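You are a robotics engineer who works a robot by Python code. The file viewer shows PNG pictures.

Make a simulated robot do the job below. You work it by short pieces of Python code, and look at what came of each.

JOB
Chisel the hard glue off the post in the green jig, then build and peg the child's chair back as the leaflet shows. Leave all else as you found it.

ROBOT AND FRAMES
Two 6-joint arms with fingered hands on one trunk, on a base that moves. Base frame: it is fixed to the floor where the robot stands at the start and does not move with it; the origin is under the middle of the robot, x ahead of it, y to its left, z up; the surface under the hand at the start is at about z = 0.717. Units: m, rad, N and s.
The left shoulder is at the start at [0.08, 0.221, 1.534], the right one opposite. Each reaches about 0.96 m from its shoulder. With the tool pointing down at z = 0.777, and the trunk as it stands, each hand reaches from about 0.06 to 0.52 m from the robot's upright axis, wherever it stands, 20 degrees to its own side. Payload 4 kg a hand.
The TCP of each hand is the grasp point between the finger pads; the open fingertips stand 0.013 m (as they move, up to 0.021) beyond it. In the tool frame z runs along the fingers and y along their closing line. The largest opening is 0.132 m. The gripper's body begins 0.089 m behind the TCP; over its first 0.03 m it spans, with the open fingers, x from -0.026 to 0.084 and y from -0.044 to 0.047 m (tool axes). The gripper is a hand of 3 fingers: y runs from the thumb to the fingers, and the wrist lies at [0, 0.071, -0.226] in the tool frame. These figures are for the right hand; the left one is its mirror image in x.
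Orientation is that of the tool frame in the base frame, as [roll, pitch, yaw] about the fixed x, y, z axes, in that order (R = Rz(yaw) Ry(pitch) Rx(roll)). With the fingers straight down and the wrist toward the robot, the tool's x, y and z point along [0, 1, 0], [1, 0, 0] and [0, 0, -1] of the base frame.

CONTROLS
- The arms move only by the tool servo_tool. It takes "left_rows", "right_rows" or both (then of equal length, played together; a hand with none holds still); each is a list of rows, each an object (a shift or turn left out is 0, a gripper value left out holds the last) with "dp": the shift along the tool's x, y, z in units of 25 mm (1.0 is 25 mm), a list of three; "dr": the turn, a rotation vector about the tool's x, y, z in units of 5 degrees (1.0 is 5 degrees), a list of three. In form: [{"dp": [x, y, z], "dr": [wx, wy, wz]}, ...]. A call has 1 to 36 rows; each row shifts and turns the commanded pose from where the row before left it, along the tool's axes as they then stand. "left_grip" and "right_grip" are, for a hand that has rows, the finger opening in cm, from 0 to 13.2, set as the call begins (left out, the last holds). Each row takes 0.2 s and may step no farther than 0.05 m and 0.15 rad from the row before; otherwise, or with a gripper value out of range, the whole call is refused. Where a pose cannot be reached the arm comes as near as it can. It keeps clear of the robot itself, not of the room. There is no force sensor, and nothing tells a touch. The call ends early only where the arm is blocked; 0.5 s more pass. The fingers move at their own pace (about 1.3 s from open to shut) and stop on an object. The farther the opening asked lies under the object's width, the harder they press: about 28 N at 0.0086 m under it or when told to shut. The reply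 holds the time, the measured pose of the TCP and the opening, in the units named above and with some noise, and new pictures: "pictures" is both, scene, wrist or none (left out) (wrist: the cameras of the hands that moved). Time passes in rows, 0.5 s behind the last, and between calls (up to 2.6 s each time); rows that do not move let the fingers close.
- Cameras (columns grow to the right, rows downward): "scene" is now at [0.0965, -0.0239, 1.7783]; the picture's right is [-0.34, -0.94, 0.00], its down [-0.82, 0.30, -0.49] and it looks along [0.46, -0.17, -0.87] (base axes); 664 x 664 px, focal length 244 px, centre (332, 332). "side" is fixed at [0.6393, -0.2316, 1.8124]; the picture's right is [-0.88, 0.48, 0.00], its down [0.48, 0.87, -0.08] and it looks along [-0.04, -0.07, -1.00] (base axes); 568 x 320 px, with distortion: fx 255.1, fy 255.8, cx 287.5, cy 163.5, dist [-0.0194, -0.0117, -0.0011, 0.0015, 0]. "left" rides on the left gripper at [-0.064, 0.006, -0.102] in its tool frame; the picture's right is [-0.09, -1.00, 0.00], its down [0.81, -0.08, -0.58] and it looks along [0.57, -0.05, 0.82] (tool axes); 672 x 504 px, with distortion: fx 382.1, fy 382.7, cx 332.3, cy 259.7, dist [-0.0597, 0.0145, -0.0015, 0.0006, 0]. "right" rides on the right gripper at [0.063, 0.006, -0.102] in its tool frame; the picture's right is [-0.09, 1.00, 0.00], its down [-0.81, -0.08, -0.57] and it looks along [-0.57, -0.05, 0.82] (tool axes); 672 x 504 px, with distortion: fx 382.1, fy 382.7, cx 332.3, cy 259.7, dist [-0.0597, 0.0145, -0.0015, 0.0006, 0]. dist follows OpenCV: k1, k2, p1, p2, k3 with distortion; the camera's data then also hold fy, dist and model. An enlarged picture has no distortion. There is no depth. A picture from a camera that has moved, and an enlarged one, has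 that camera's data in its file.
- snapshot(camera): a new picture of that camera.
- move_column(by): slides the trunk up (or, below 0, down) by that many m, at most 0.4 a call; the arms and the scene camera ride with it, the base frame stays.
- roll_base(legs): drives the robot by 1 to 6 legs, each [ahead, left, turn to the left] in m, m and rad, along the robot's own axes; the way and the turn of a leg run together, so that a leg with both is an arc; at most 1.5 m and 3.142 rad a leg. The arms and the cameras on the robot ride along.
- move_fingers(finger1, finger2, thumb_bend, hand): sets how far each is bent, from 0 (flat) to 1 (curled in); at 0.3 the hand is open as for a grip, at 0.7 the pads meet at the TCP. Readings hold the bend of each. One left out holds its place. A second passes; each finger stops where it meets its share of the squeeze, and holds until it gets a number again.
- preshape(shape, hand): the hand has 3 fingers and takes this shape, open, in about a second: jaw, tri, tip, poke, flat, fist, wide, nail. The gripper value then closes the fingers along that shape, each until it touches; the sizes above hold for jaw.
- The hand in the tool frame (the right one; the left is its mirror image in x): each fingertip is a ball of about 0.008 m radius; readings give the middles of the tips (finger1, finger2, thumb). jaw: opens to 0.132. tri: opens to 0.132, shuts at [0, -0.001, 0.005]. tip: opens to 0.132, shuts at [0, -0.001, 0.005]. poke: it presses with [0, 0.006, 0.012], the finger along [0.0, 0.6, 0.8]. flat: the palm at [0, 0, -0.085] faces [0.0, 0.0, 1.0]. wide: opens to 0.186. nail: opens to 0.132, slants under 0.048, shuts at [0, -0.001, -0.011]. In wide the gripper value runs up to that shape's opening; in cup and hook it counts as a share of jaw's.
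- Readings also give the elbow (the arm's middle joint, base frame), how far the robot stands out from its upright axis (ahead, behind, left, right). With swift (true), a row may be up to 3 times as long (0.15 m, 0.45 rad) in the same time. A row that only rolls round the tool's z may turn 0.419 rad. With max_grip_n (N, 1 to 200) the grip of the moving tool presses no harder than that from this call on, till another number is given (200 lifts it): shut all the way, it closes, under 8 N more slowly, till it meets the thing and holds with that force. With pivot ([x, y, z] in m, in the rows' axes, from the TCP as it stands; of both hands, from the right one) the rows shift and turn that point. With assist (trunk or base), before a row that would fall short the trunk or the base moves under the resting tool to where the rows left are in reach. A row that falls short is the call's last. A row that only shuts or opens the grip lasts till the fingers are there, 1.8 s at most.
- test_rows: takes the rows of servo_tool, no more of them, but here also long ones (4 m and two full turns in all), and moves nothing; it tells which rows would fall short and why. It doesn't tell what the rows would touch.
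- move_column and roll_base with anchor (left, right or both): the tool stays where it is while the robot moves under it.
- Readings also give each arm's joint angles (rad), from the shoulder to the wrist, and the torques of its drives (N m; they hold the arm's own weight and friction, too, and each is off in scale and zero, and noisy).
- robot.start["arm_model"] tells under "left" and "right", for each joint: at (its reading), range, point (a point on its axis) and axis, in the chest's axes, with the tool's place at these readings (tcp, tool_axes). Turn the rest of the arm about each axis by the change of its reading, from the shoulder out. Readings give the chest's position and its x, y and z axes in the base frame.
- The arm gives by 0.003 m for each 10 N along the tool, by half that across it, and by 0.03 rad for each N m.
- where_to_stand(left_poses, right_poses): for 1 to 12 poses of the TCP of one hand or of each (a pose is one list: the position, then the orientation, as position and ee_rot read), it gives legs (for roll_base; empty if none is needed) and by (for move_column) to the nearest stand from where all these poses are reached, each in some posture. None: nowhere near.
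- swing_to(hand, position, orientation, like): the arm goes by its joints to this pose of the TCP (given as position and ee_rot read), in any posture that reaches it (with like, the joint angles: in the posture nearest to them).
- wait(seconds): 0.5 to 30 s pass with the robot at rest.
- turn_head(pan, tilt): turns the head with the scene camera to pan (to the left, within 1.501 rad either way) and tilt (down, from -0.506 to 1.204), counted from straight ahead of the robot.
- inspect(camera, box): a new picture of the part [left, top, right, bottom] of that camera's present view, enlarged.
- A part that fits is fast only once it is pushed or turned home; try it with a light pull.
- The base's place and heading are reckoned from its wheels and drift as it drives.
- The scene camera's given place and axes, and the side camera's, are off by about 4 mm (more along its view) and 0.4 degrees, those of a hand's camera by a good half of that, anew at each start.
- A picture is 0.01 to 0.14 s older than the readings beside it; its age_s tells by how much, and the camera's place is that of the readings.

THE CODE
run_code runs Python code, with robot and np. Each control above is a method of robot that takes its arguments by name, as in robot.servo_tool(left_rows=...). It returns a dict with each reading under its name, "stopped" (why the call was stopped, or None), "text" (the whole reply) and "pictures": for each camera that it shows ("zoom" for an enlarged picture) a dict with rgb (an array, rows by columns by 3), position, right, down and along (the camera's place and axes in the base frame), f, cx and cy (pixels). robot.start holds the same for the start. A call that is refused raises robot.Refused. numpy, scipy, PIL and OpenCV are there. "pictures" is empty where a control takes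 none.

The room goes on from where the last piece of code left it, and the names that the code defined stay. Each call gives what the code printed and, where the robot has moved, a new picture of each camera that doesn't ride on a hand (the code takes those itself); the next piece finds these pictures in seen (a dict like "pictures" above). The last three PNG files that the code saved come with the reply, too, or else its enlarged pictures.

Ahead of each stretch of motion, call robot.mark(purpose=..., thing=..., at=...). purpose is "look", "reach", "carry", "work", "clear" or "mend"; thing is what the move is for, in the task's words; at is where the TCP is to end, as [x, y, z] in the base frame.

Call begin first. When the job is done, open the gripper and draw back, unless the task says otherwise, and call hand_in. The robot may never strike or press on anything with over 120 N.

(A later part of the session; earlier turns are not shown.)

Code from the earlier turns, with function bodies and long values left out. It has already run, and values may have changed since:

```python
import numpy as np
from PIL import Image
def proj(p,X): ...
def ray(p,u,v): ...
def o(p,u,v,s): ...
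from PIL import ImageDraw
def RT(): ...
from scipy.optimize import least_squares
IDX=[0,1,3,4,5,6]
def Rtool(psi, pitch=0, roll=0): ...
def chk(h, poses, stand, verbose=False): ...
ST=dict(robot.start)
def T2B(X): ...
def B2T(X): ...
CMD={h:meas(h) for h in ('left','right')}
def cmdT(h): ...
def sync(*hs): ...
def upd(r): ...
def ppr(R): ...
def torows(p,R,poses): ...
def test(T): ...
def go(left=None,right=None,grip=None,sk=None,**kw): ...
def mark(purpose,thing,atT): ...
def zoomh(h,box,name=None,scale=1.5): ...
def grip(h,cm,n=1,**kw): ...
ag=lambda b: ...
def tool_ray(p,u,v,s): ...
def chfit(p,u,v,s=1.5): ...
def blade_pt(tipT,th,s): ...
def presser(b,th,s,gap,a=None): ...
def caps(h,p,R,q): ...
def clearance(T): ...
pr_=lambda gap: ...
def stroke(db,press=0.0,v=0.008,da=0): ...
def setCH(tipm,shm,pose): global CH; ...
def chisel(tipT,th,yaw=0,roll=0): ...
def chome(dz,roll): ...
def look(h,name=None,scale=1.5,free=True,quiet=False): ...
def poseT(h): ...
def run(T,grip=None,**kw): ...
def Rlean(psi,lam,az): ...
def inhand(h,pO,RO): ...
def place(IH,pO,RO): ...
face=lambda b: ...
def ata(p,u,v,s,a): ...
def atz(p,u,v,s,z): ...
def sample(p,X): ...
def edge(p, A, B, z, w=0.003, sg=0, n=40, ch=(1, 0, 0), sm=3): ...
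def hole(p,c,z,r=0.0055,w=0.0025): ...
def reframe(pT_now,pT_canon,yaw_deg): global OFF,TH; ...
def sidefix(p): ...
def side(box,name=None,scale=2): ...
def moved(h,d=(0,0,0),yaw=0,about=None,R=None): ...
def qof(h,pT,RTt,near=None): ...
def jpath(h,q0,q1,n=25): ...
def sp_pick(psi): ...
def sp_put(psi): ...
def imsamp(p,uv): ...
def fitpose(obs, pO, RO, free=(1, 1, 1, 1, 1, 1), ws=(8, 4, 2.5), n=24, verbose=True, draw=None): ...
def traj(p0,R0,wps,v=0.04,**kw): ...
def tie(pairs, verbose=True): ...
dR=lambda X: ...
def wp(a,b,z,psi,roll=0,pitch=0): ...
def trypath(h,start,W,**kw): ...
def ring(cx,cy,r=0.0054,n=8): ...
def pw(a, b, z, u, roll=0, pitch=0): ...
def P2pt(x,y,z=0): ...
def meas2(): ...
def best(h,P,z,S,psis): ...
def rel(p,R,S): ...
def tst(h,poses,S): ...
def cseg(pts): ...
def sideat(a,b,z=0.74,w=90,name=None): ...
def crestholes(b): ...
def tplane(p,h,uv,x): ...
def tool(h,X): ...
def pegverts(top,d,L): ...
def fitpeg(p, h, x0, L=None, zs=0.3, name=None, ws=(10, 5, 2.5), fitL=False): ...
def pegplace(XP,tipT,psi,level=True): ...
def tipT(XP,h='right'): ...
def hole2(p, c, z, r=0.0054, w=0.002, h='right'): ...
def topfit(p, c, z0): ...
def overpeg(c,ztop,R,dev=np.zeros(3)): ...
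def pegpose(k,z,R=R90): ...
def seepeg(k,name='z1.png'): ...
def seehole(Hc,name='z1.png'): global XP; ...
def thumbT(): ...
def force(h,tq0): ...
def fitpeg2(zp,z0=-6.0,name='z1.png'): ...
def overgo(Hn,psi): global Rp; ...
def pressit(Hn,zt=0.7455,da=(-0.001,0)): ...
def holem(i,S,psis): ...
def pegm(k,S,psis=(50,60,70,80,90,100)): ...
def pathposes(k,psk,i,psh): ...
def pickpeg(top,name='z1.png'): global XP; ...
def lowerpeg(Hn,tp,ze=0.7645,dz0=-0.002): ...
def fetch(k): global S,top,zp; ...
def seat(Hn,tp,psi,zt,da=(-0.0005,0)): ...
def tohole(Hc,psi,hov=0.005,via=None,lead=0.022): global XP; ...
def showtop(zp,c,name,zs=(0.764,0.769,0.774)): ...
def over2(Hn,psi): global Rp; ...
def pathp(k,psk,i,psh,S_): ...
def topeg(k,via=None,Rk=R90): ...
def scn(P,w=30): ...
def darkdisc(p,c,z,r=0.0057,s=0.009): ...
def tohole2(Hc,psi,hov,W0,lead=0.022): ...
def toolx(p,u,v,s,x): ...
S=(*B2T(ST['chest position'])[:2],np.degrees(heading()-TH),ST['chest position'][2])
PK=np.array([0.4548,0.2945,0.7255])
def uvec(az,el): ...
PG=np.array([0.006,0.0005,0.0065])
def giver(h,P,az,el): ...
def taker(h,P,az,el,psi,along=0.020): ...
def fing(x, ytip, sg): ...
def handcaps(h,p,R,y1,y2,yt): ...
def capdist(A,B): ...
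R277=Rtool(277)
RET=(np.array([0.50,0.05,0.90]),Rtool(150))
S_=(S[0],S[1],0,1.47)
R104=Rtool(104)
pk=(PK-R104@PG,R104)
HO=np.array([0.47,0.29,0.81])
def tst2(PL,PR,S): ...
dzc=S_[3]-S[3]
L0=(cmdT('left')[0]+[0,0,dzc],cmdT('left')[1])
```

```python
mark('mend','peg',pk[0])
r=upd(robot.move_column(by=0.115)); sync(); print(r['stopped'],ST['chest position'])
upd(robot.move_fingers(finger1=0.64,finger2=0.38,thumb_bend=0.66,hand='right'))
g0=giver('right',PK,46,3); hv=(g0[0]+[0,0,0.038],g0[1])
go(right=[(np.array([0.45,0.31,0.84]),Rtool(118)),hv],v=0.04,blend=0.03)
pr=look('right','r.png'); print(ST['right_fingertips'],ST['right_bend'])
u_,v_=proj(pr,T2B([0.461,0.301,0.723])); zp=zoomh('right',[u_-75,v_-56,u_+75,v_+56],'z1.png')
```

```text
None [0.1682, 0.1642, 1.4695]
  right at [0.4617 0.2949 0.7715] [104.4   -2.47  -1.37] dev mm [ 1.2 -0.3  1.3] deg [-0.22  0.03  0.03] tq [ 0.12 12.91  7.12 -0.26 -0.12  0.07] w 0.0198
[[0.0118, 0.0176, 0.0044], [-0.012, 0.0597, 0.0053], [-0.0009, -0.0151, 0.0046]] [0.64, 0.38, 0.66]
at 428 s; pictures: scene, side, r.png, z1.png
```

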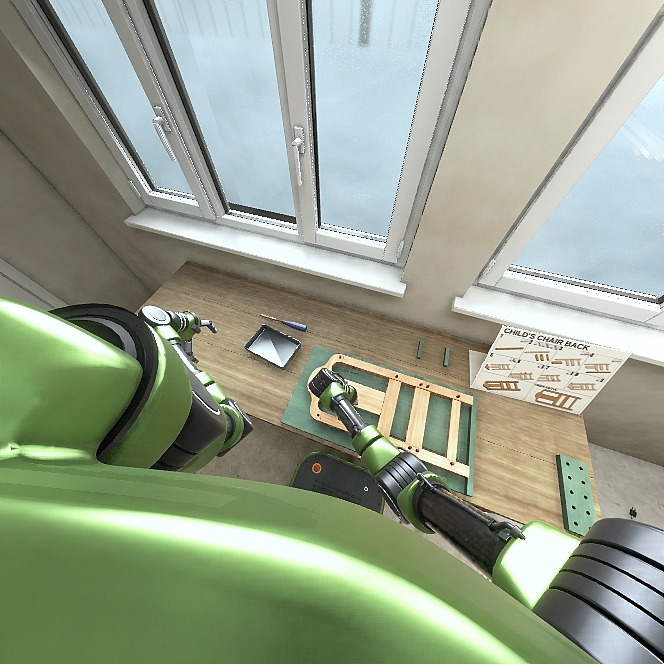

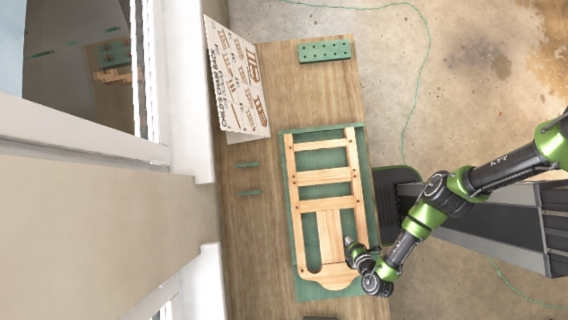

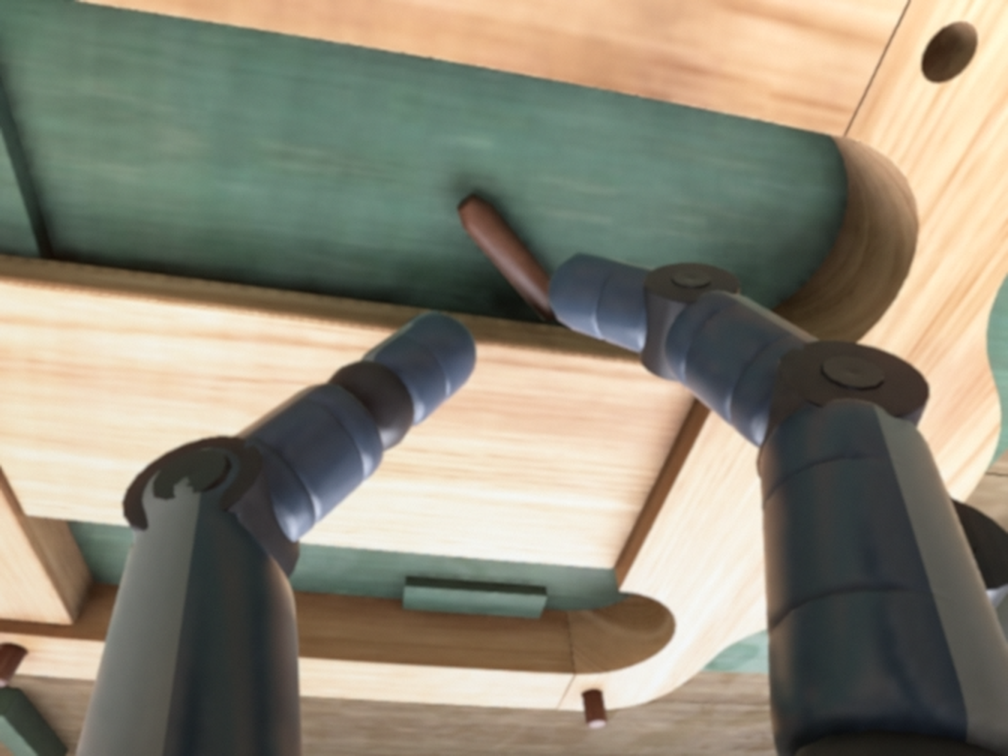

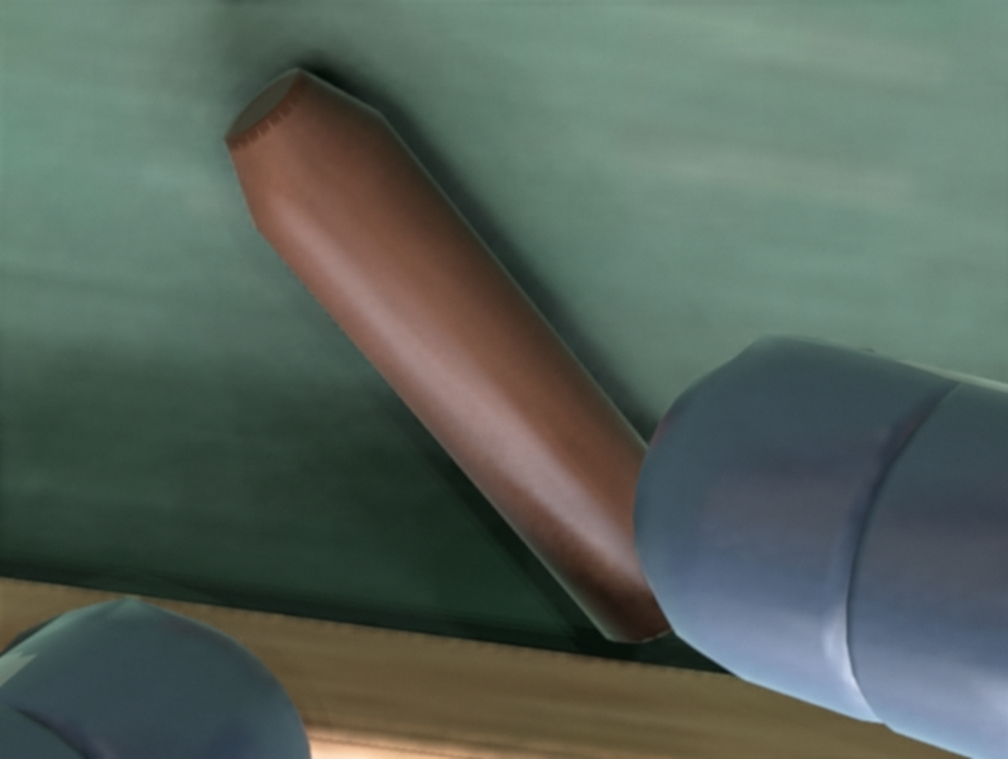

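```python
def rayT(p,u,v,s=1.5): return B2T(p['position']),RT().T@ray(*o(p,u,v,s))
EL=[(258,228),(430,432),(595,626)]; ER=[(384,115),(515,280),(643,443)]
def res_(x,z):
    c=np.array([x[0],x[1],z]); e=uvec(x[2],0); out=[]
    for sg,E in ((1,EL),(-1,ER)):
        for u,v in E:
            c0,d=rayT(zp,u,v); n=np.cross(d,e); n/=np.linalg.norm(n); out.append((abs((c0-c)@n)-x[3]*1e-3)*1e3)
    out+=list((proj(zp,T2B(c))-o(zp,265,107,1.5)[1:])*0.1)
    return out
for z in (0.721,0.723,0.725):
    x=least_squares(res_,[0.4465,0.286,46,5],args=(z,),x_scale=[1e-3,1e-3,1,1]); print(z,np.round(x.x,4),np.round(x.fun,2),'shoulder',np.round(0.5*(atz(zp,258,228,1.5,z)+atz(zp,384,115,1.5,z)),4),'head',np.round(atz(zp,650,615,1.5,z),4))
for z in (0.724,0.727): print('splat lower edge',z,atz(zp,10,578,1.5,z),atz(zp,720,673,1.5,z))
for z in (0.739,0.742): print('splat top edge',z,atz(zp,330,728,1.5,z),atz(pr,100,290,1.5,z))
print('post inner edge',atz(pr,300,38,1.5,0.748),atz(pr,830,135,1.5,0.748),'hole',atz(pr,949,52,1.5,0.748))
```

```text
0.721 [ 0.4466  0.2839 46.8469  4.9849] [-0.05  0.01 -0.    0.04  0.04 -0.03  0.06 -0.05] shoulder [0.45   0.2876 0.721 ] head [0.4769 0.3137 0.721 ]
0.723 [ 0.4459  0.2839 46.8486  4.918 ] [-0.05  0.01 -0.    0.04  0.04 -0.03  0.06 -0.05] shoulder [0.4493 0.2875 0.723 ] head [0.4758 0.3132 0.723 ]
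0.725 [ 0.4452  0.2838 46.8502  4.851 ] [-0.05  0.01 -0.    0.04  0.04 -0.03  0.06 -0.05] shoulder [0.4485 0.2874 0.725 ] head [0.4747 0.3128 0.725 ]
splat lower edge 0.724 [0.4784 0.2713 0.724 ] [0.4789 0.3186 0.724 ]
splat lower edge 0.727 [0.4767 0.2714 0.727 ] [0.4772 0.3178 0.727 ]
splat top edge 0.739 [0.4774 0.292  0.739 ] [0.4756 0.1939 0.739 ]
splat top edge 0.742 [0.4755 0.2917 0.742 ] [0.4737 0.1958 0.742 ]
post inner edge [0.4112 0.2491 0.748 ] [0.4116 0.3558 0.748 ] hole [0.3932 0.3719 0.748 ]
at 428 s; pictures: none, as the robot has not moved
```

```python
TIP0=np.array([0.4459,0.2839,0.723]); AZ0=46.85; Pp=TIP0+uvec(AZ0,0)*0.011
g0=giver('right',Pp+[0,0,0.0065],AZ0,2); mark('mend','peg',g0[0]-[0,0,0.006])
go(right=[(g0[0]+[0,0,0.022],g0[1]),g0],v=0.009,blend=0.005)
pr=look('right','r.png'); zp=zoomh('right',[260,130,410,242],'z1.png'); print(ST['right_fingertips'])
def drawpeg(zp,tip,u,name,L=0.042):
    im=Image.open(name); dr=ImageDraw.Draw(im); e1=np.cross(u,[0.3,0.2,1]); e1/=np.linalg.norm(e1); e2=np.cross(u,e1); th=np.linspace(0,2*np.pi,36)[:,None]; D=np.cos(th)*e1+np.sin(th)*e2
    for s_,r_ in ((0,0.0032),(0.005,0.005),(L-0.0014,0.005),(L,0.0036)):
        for a,b in (proj(zp,T2B(tip+u*s_+r_*D))+.5)*1.5: dr.ellipse([a-1,b-1,a+1,b+1],fill=(0,255,255))
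    im.save(name)
drawpeg(zp,TIP0,uvec(AZ0,0),'z1.png'); print('pinch point in tool',tool('right',Pp)*1e3)
```

```text
right at [0.4577 0.2922 0.7361] [105.1   -1.83  -1.3 ] dev mm [-1.5 -0.6 -0.1] deg [ 0.27 -0.06 -0.12] tq [ 0.92 12.73  6.76 -0.33 -0.12  0.09] w 0.0198
[[0.0118, 0.0176, 0.0044], [-0.012, 0.0597, 0.0053], [-0.0009, -0.0151, 0.0046]]
pinch point in tool [ 5.2314  0.4864 12.9893]
at 429 s; pictures: scene, side, r.png, z1.png
```

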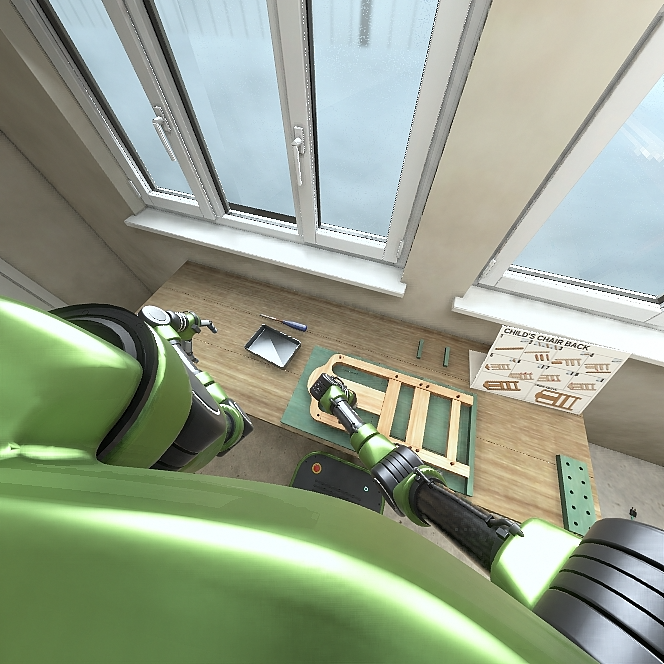

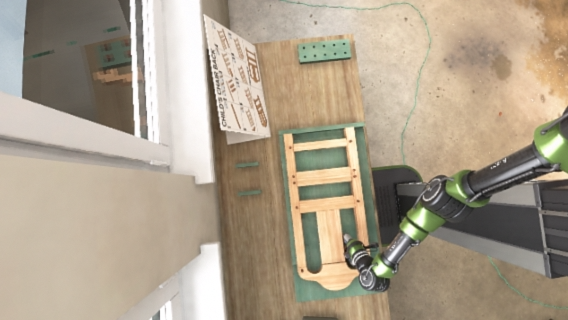

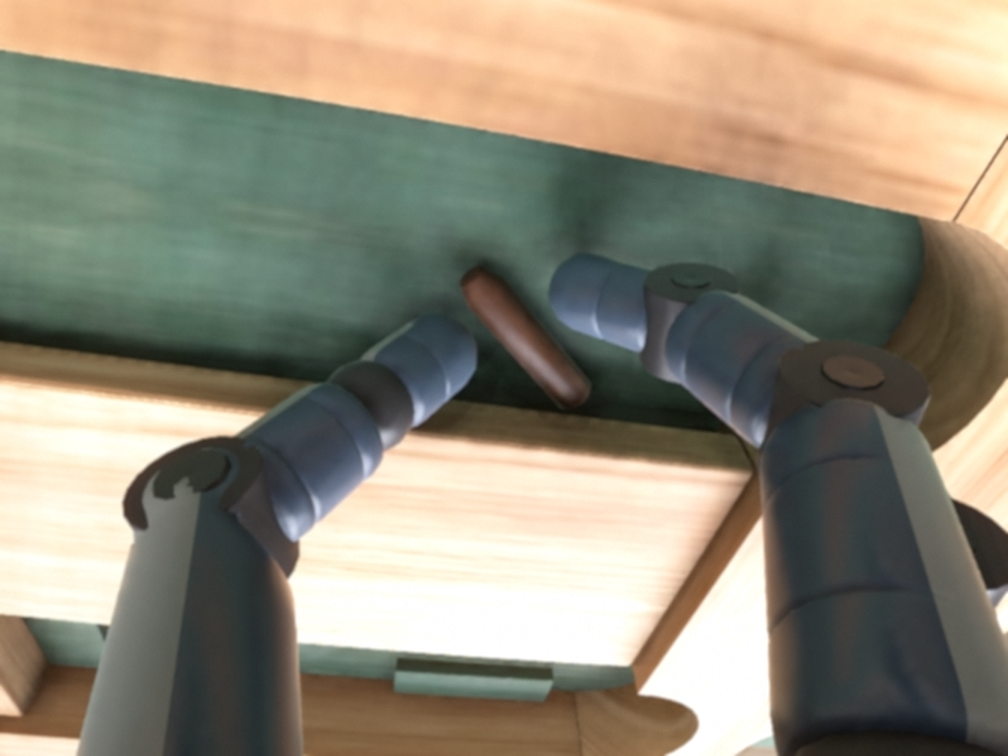

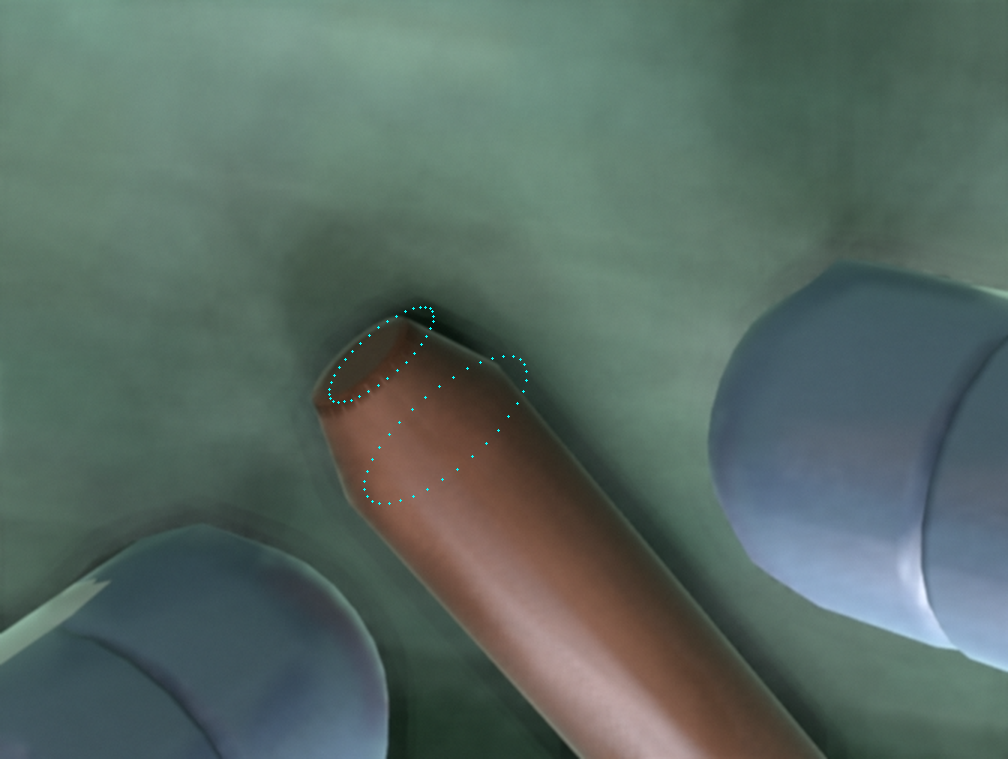

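```python
EL=[(348,497),(460,626),(578,757)]; ER=[(497,366),(660,560),(824,757)]
def res_(x,z):
    c=np.array([x[0],x[1],z]); e=uvec(x[2],0); out=[]
    for E in (EL,ER):
        for u,v in E:
            c0,d=rayT(zp,u,v); n=np.cross(d,e); n/=np.linalg.norm(n); out.append((abs((c0-c)@n)-x[3]*1e-3)*1e3)
    out+=list((proj(zp,T2B(c))-o(zp,363,362,1.5)[1:])*0.1)
    return out
for z in (0.721,0.723,0.725):
    x=least_squares(res_,[0.4465,0.286,46,5],args=(z,),x_scale=[1e-3,1e-3,1,1]); tip=np.array([*x.x[:2],z]); print(z,np.round(x.x,4),np.round(x.fun,2),'pinch pt in tool',np.round(tool('right',tip+uvec(x.x[2],0)*0.011)*1e3,1))
print('splat top edge',atz(pr,600,458,1.5,0.7395),'lower',atz(pr,600,418,1.5,0.7255),'thumb',thumbT())
zp2=zoomh('right',[300,180,420,290],'z0.png')
```

```text
0.721 [ 0.4474  0.2832 46.9572  4.9942] [-0.08  0.06  0.05 -0.09  0.01  0.06 -0.03  0.03] pinch pt in tool [ 4.  -0.6 15. ]
0.723 [ 0.4465  0.2831 46.9558  4.9072] [-0.08  0.06  0.05 -0.09  0.01  0.06 -0.03  0.03] pinch pt in tool [ 4.9 -0.4 13. ]
0.725 [ 0.4455  0.283  46.9544  4.8201] [-0.08  0.06  0.05 -0.09  0.01  0.05 -0.03  0.02] pinch pt in tool [ 5.8 -0.2 11. ]
splat top edge [0.4795 0.3183 0.7395] lower [0.4787 0.3205 0.7255] thumb [0.4632 0.2783 0.7312]
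at 429 s; pictures: z0.png
```

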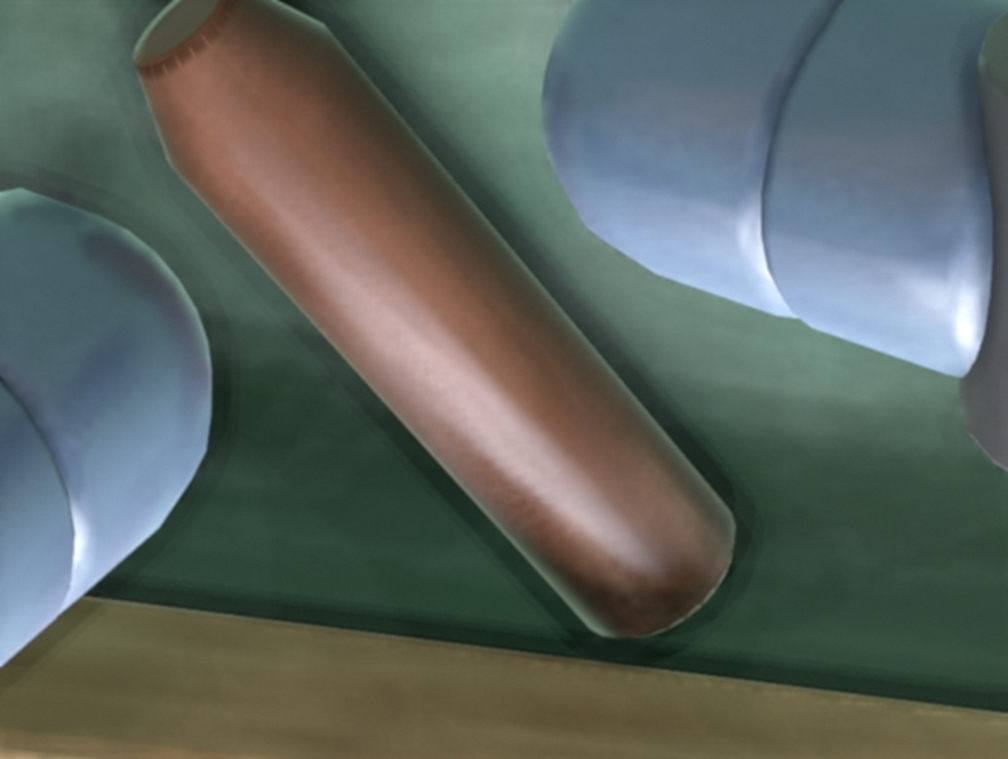

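```python
tq0=np.array(ST['right_joint torques'])[IDX]
go(right=[moved('right',(0.0016,-0.0006,-0.0068))],v=0.003)
pr=look('right','r.png',free=False); zp=zoomh('right',[260,150,420,290],'z1.png'); print(ST['right_fingertips'],force('right',tq0),thumbT())
drawpeg(zp,np.array([0.4465,0.2831,0.723]),uvec(46.95,0),'z1.png')
```

```text
right at [0.4584 0.2938 0.7314] [104.91  -1.91  -1.24] dev mm [-1.5  1.9  2.1] deg [ 0.07 -0.11 -0.24] tq [ 1.09 11.55  5.22 -0.24  0.34  0.18] w 0.0195
[[0.0118, 0.0176, 0.0044], [-0.012, 0.0597, 0.0053], [-0.0009, -0.0151, 0.0046]] [ 0.17 -1.18 -1.54  0.09  0.46  0.09] [0.4633 0.2795 0.7265]
at 431 s; pictures: scene, side, r.png, z1.png
```

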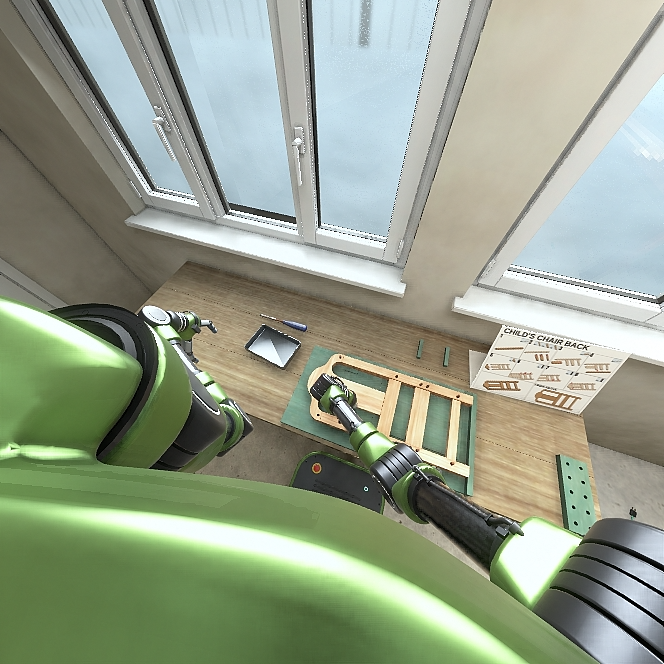

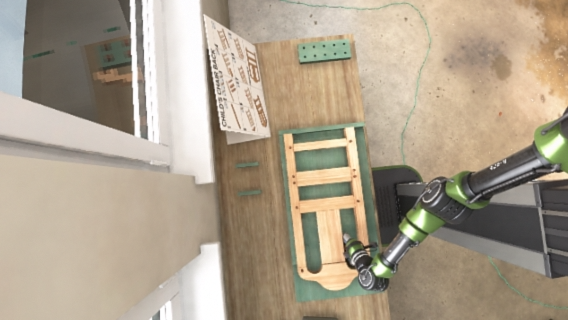

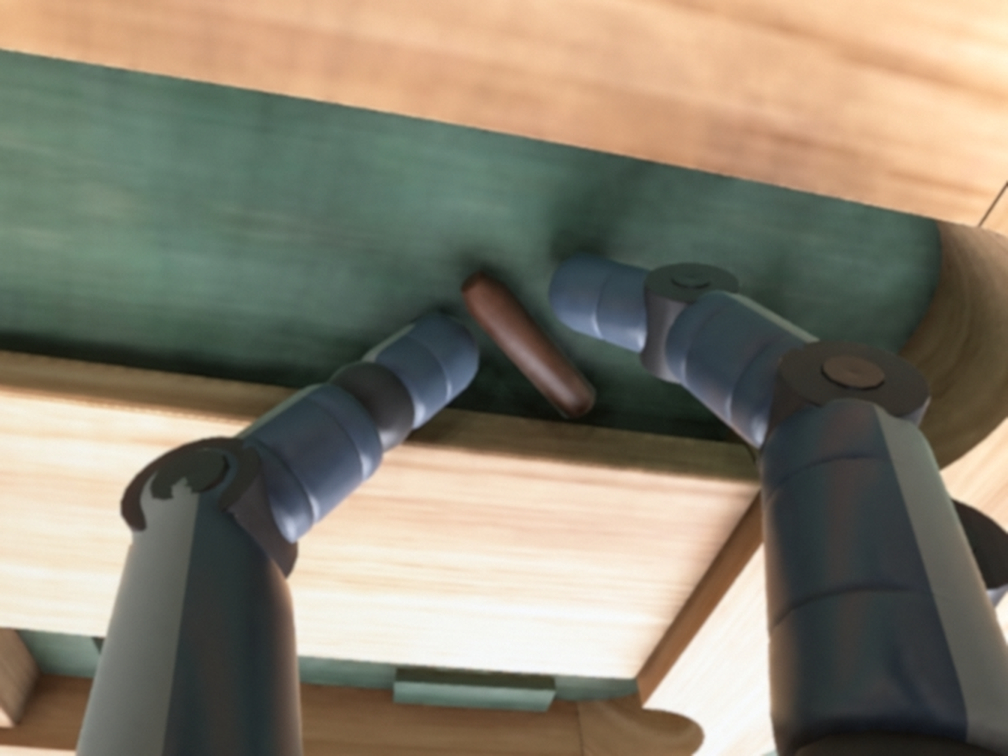

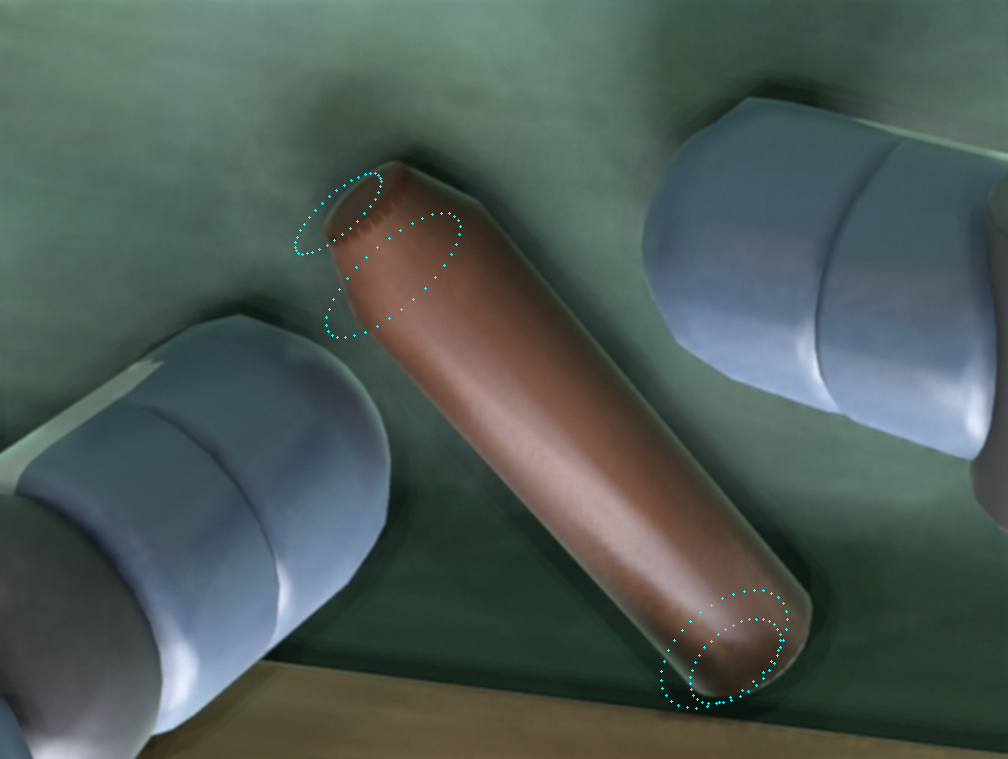

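```python
upd(robot.move_fingers(finger1=0.715,thumb_bend=0.715,hand='right')); print(ST['right_fingertips'],ST['right_bend'])
pr=look('right','r.png',free=False); zp=zoomh('right',[260,150,420,290],'z1.png'); print(force('right',tq0))
```

```text
[[0.0117, 0.007, 0.0041], [-0.012, 0.0597, 0.0053], [-0.0003, -0.0133, 0.005]] [0.7, 0.38, 0.68]
  right at [0.4594 0.2914 0.7321] [104.97  -1.74  -0.95] dev mm [-0.5 -0.4  2.8] deg [-0.26 -0.03 -0.19] tq [-0.34 11.76  5.47  0.54  1.11  0.23] w 0.0082
[-1.26 -0.97 -1.29  0.87  1.23  0.14]
at 432 s; pictures: scene, side, r.png, z1.png
```

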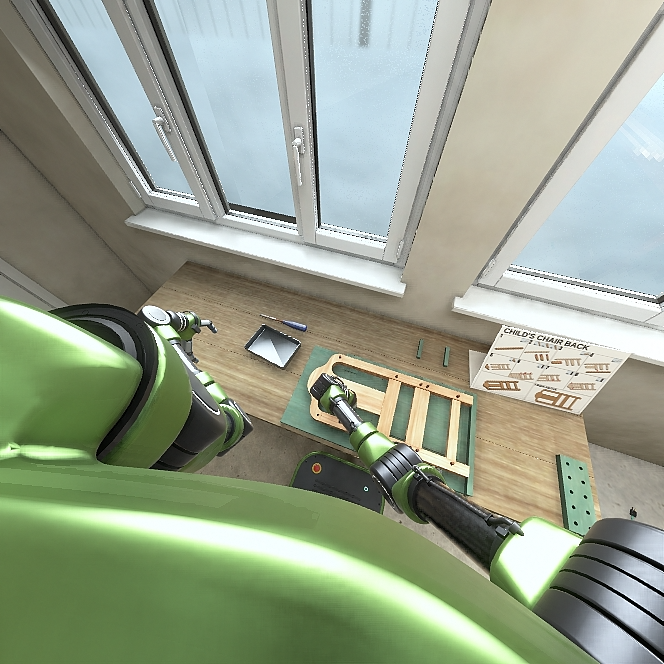

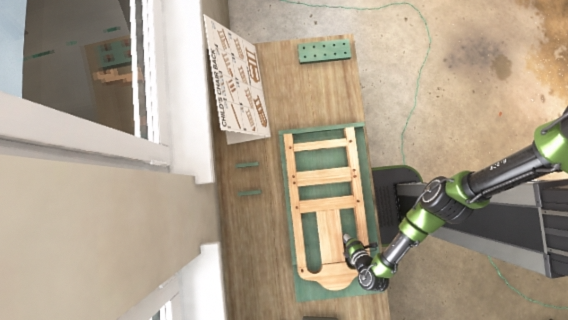

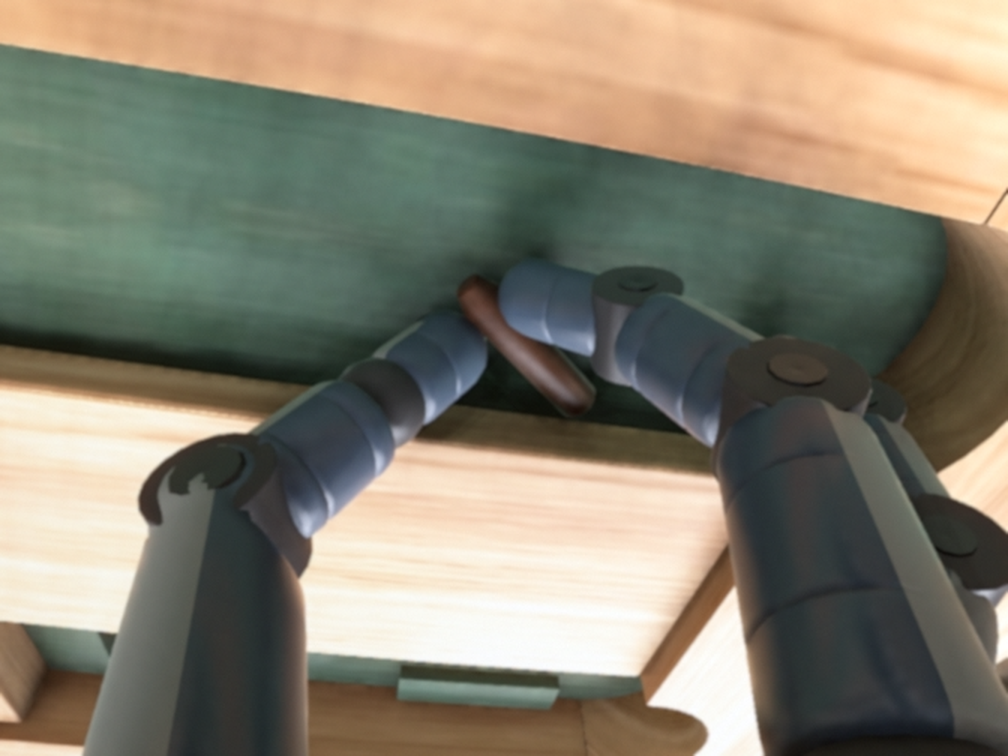

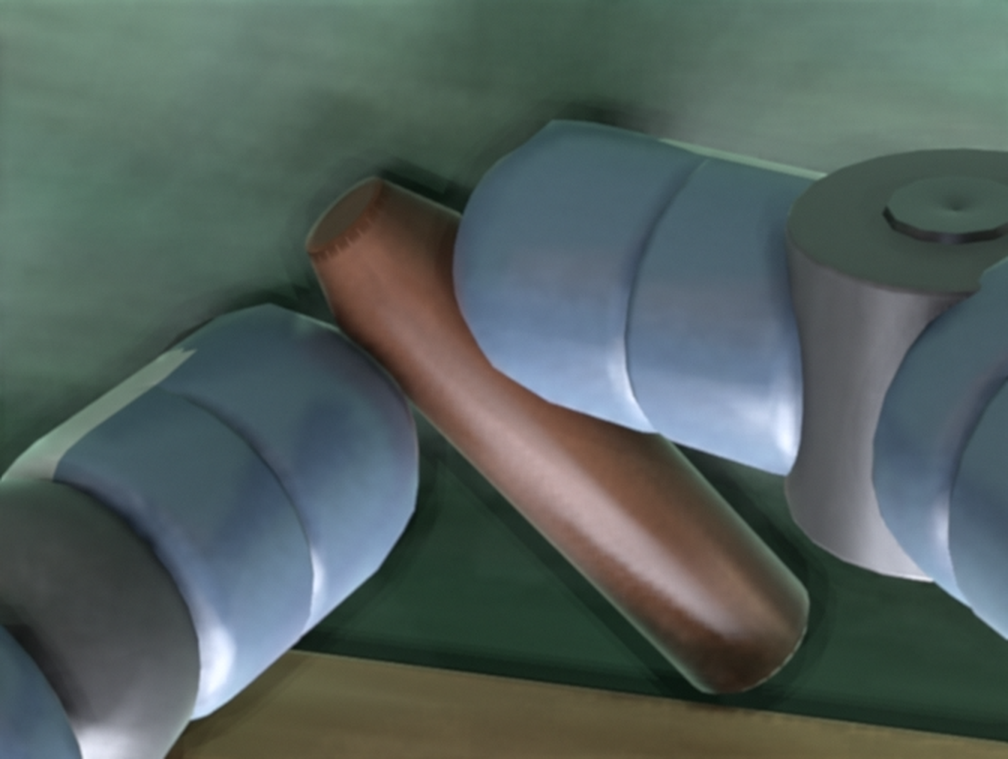

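```python
mark('mend','peg',[0.47,0.29,0.80])
go(right=[moved('right',(-0.0005,0,0.004)),moved('right',(-0.005,-0.001,0.008)),moved('right',(-0.006,-0.001,0.02))],v=0.005,blend=0.002)
pr=look('right','r.png'); zp=zoomh('right',[260,150,420,290],'z1.png'); print(ST['right_fingertips'],ST['right_bend'])
```

```text
right at [0.4544 0.2915 0.7495] [105.03  -1.94  -1.38] dev mm [0.5 0.7 0.1] deg [ 0.21 -0.1  -0.12] tq [ 0.59 12.15  7.16 -0.37 -0.27  0.04] w 0.007
[[0.0119, 0.0062, 0.0037], [-0.012, 0.0597, 0.0053], [-0.0003, -0.0133, 0.005]] [0.71, 0.38, 0.69]
at 433 s; pictures: scene, side, r.png, z1.png
```

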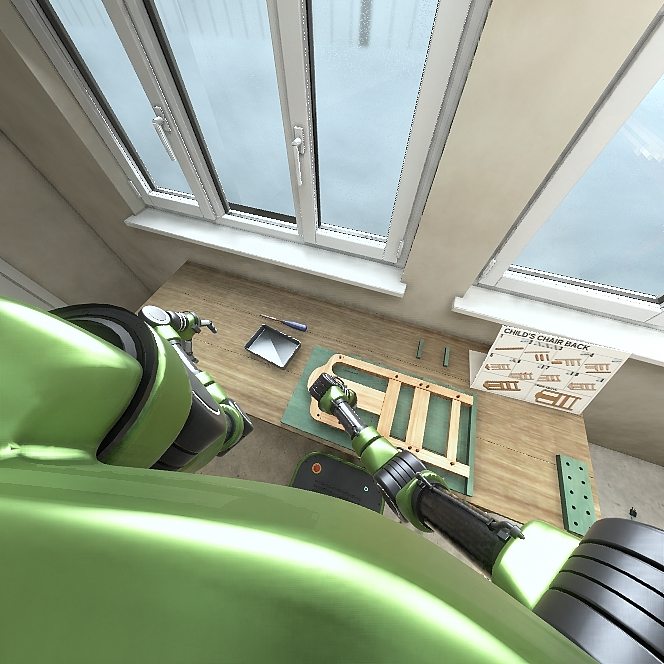

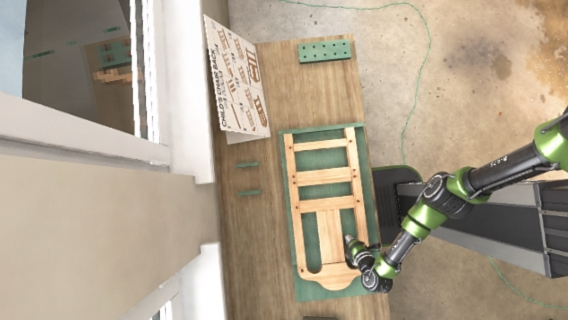

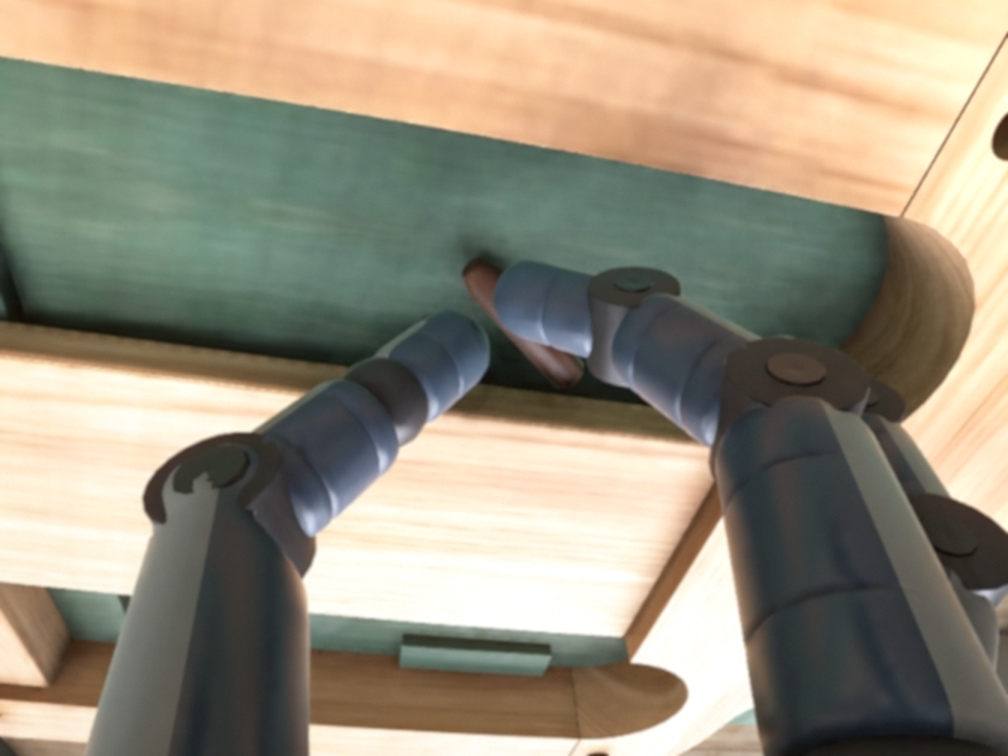

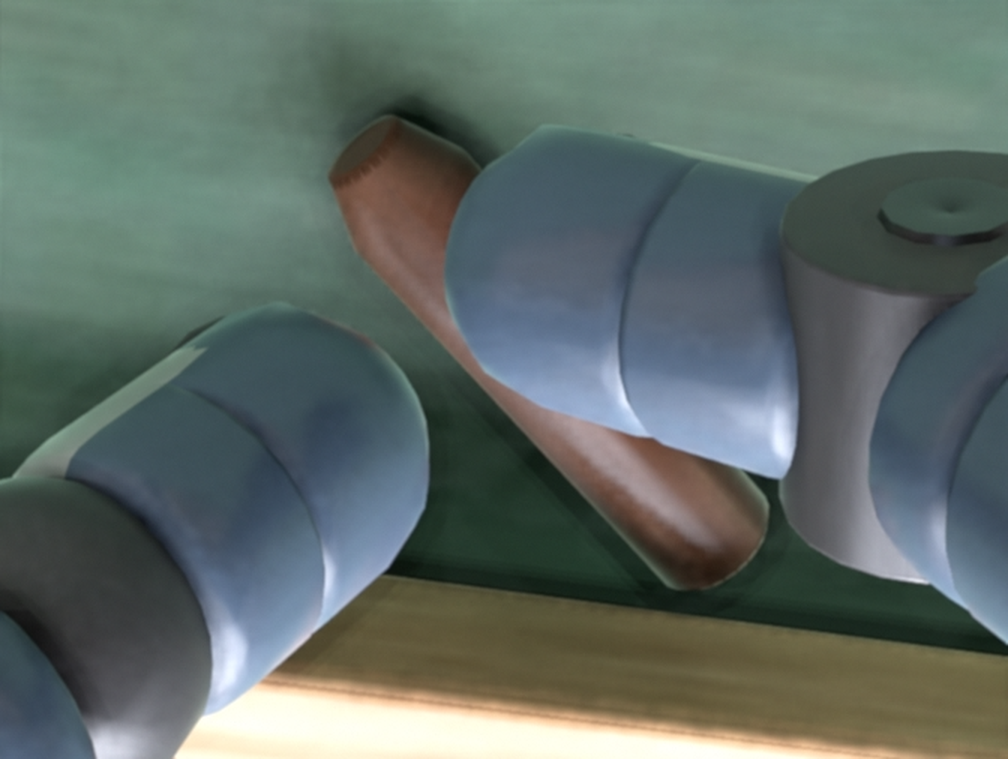

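```python
def lying(zp,EL,ER,tc,z=0.723):
    def res_(x):
        c=np.array([x[0],x[1],z]); e=uvec(x[2],0); out=[]
        for E in (EL,ER):
            for u,v in E:
                c0,d=rayT(zp,u,v); n=np.cross(d,e); n/=np.linalg.norm(n); out.append((abs((c0-c)@n)-4.92e-3)*1e3)
        return out+list((proj(zp,T2B(c))-o(zp,*tc,1.5)[1:])*0.1)
    c=atz(zp,*tc,1.5,z); u,v=EL[-1]; u0,v0=EL[0]; d=atz(zp,u,v,1.5,z)-atz(zp,u0,v0,1.5,z)
    x=least_squares(res_,[c[0],c[1],np.degrees(np.arctan2(d[1],d[0]))],x_scale=[1e-3,1e-3,1]); print(np.round(x.x,4),np.round(x.fun,2)); return np.array([*x.x[:2],z]),x.x[2]
TIP1,AZ1=lying(zp,[(356,252),(500,408),(665,578)],[(470,157),(760,490)],(364,152))
print('splat lower edge',atz(zp,600,597,1.5,0.7255),'top',atz(zp,600,712,1.5,0.7395))
print(robot.start['text'][:1500])
```

```text
[ 0.4466  0.2825 48.6703] [-0.04  0.12 -0.12  0.04 -0.07  0.01 -0.01]
splat lower edge [0.4782 0.3049 0.7255] top [0.4779 0.3037 0.7395]
t: 0.0
left_position: [0.4113, 0.0634, 0.83]
left_ee_rot: [-3.139, 0.001, 1.569]
left_width: 0.1318
left_shape: jaw
left_bend: [0.3, 0.3, 0.3]
left_fingertips: [[-0.0121, 0.0737, 0.0043], [0.012, 0.0741, 0.0052], [0.0006, -0.0749, 0.0042]]
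left_joint angles: [-0.374, 0.182, 0.0, 1.159, 0.26, -1.99, 0.4]
left_joint torques: [-0.33, 8.78, 1.24, 8.33, 0.13, -0.23, 0.11]
left_elbow: [0.1787, 0.1835, 1.1753]
right_position: [0.4402, -0.3548, 0.8292]
right_ee_rot: [-3.139, -0.001, 1.57]
right_width: 0.1319
right_shape: jaw
right_bend: [0.3, 0.3, 0.3]
right_fingertips: [[0.0121, 0.0741, 0.005], [-0.0121, 0.0737, 0.0047], [-0.0005, -0.0757, 0.0044]]
right_joint angles: [0.304, 0.248, 0.0, 1.068, -0.211, -1.981, -0.321]
right_joint torques: [0.58, 12.44, -1.11, 6.91, -0.1, -0.38, 0.03]
right_elbow: [0.2035, -0.2584, 1.1782]
trunk travel left (down, up): [-0.786, 0.054]
robot x, y, heading: [0.0019, 0.0009, 0.002]
stands out: [0.575, 0.29, 0.313, 0.405]
chest position: [0.004, -0.0004, 1.5339]
chest axes: [[1.0, 0.0, -0.0022], [0.0, 1.0, 0.0007], [0.0022, -0.0007, 1.0]]
head pan, tilt: [-0.349, 1.059]
at 433 s; pictures: none, as the robot has not moved
```

```python
go(right=[(np.array([0.452,0.296,0.775]),Rtool(108))],v=0.015)
r=upd(robot.preshape(shape='nail',hand='right')); print(r['stopped'],ST['right_fingertips'])
grip('right',3.0,max_grip_n=5)
pr=look('right','r.png'); print(ST['right_fingertips'],ST['right_bend'],ST['right_width'])
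```

```text
None [[0.0121, 0.0715, 0.0059], [-0.0121, 0.074, 0.0047], [0.0, -0.0739, 0.0053]]
  right at [0.453  0.2972 0.7754] [108.3   -0.09   0.29] dev mm [1.  1.2 0.4] deg [-0.25 -0.18  0.3 ] tq [ 0.57 12.58  7.1  -0.38 -0.2   0.04] w 0.0313
[[0.0121, 0.0241, -0.0107], [-0.0115, 0.0233, -0.0098], [-0.0006, -0.0239, -0.0124]] [0.65, 0.66, 0.48] 0.0313
at 438 s; pictures: scene, side, r.png
```

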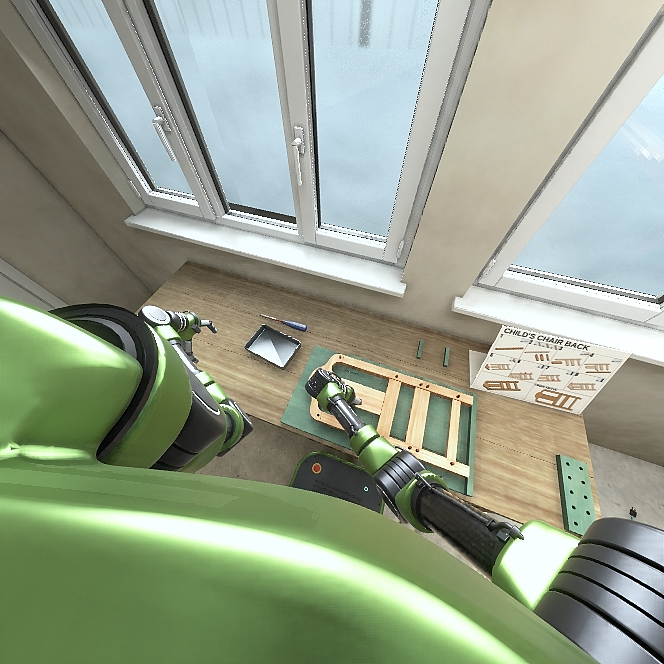

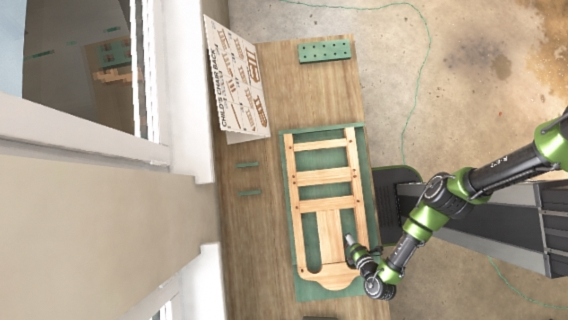

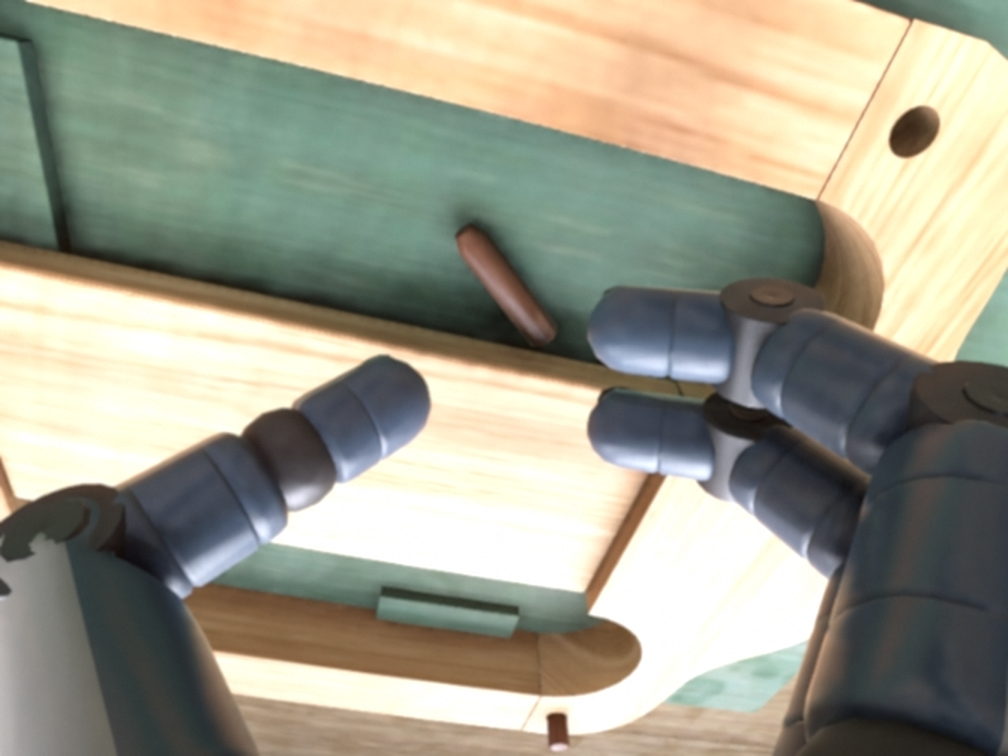

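```python
pT,RTt=poseT('right')
print('thumb tip',toolx(pr,390,397,1.5,0),'dip',toolx(pr,288,458,1.5,0),'pip cap',toolx(pr,45,528,1.5,0.011))
print('f1 tip',toolx(pr,628,331,1.5,0.012),'dip cap',toolx(pr,771,298,1.5,0.0215),'pip cap',toolx(pr,990,395,1.5,0.023))
print('f2 tip',toolx(pr,624,430,1.5,-0.012),'dip cap',toolx(pr,745,413,1.5,-0.0025))
za=zoomh('right',[380,175,520,330],'z0.png'); zb=zoomh('right',[170,220,310,345],'z1.png')
```

```text
thumb tip [  0.  -23.1 -10.1] dip [  0.  -39.  -26.4] pip cap [ 11.  -62.8 -50.8]
f1 tip [ 12.   22.6 -12.6] dip cap [ 21.5  42.4 -22.4] pip cap [ 23.   55.3 -51.8]
f2 tip [-12.   22.9 -11. ] dip cap [ -2.5  42.8 -20.2]
at 438 s; pictures: z0.png, z1.png
```

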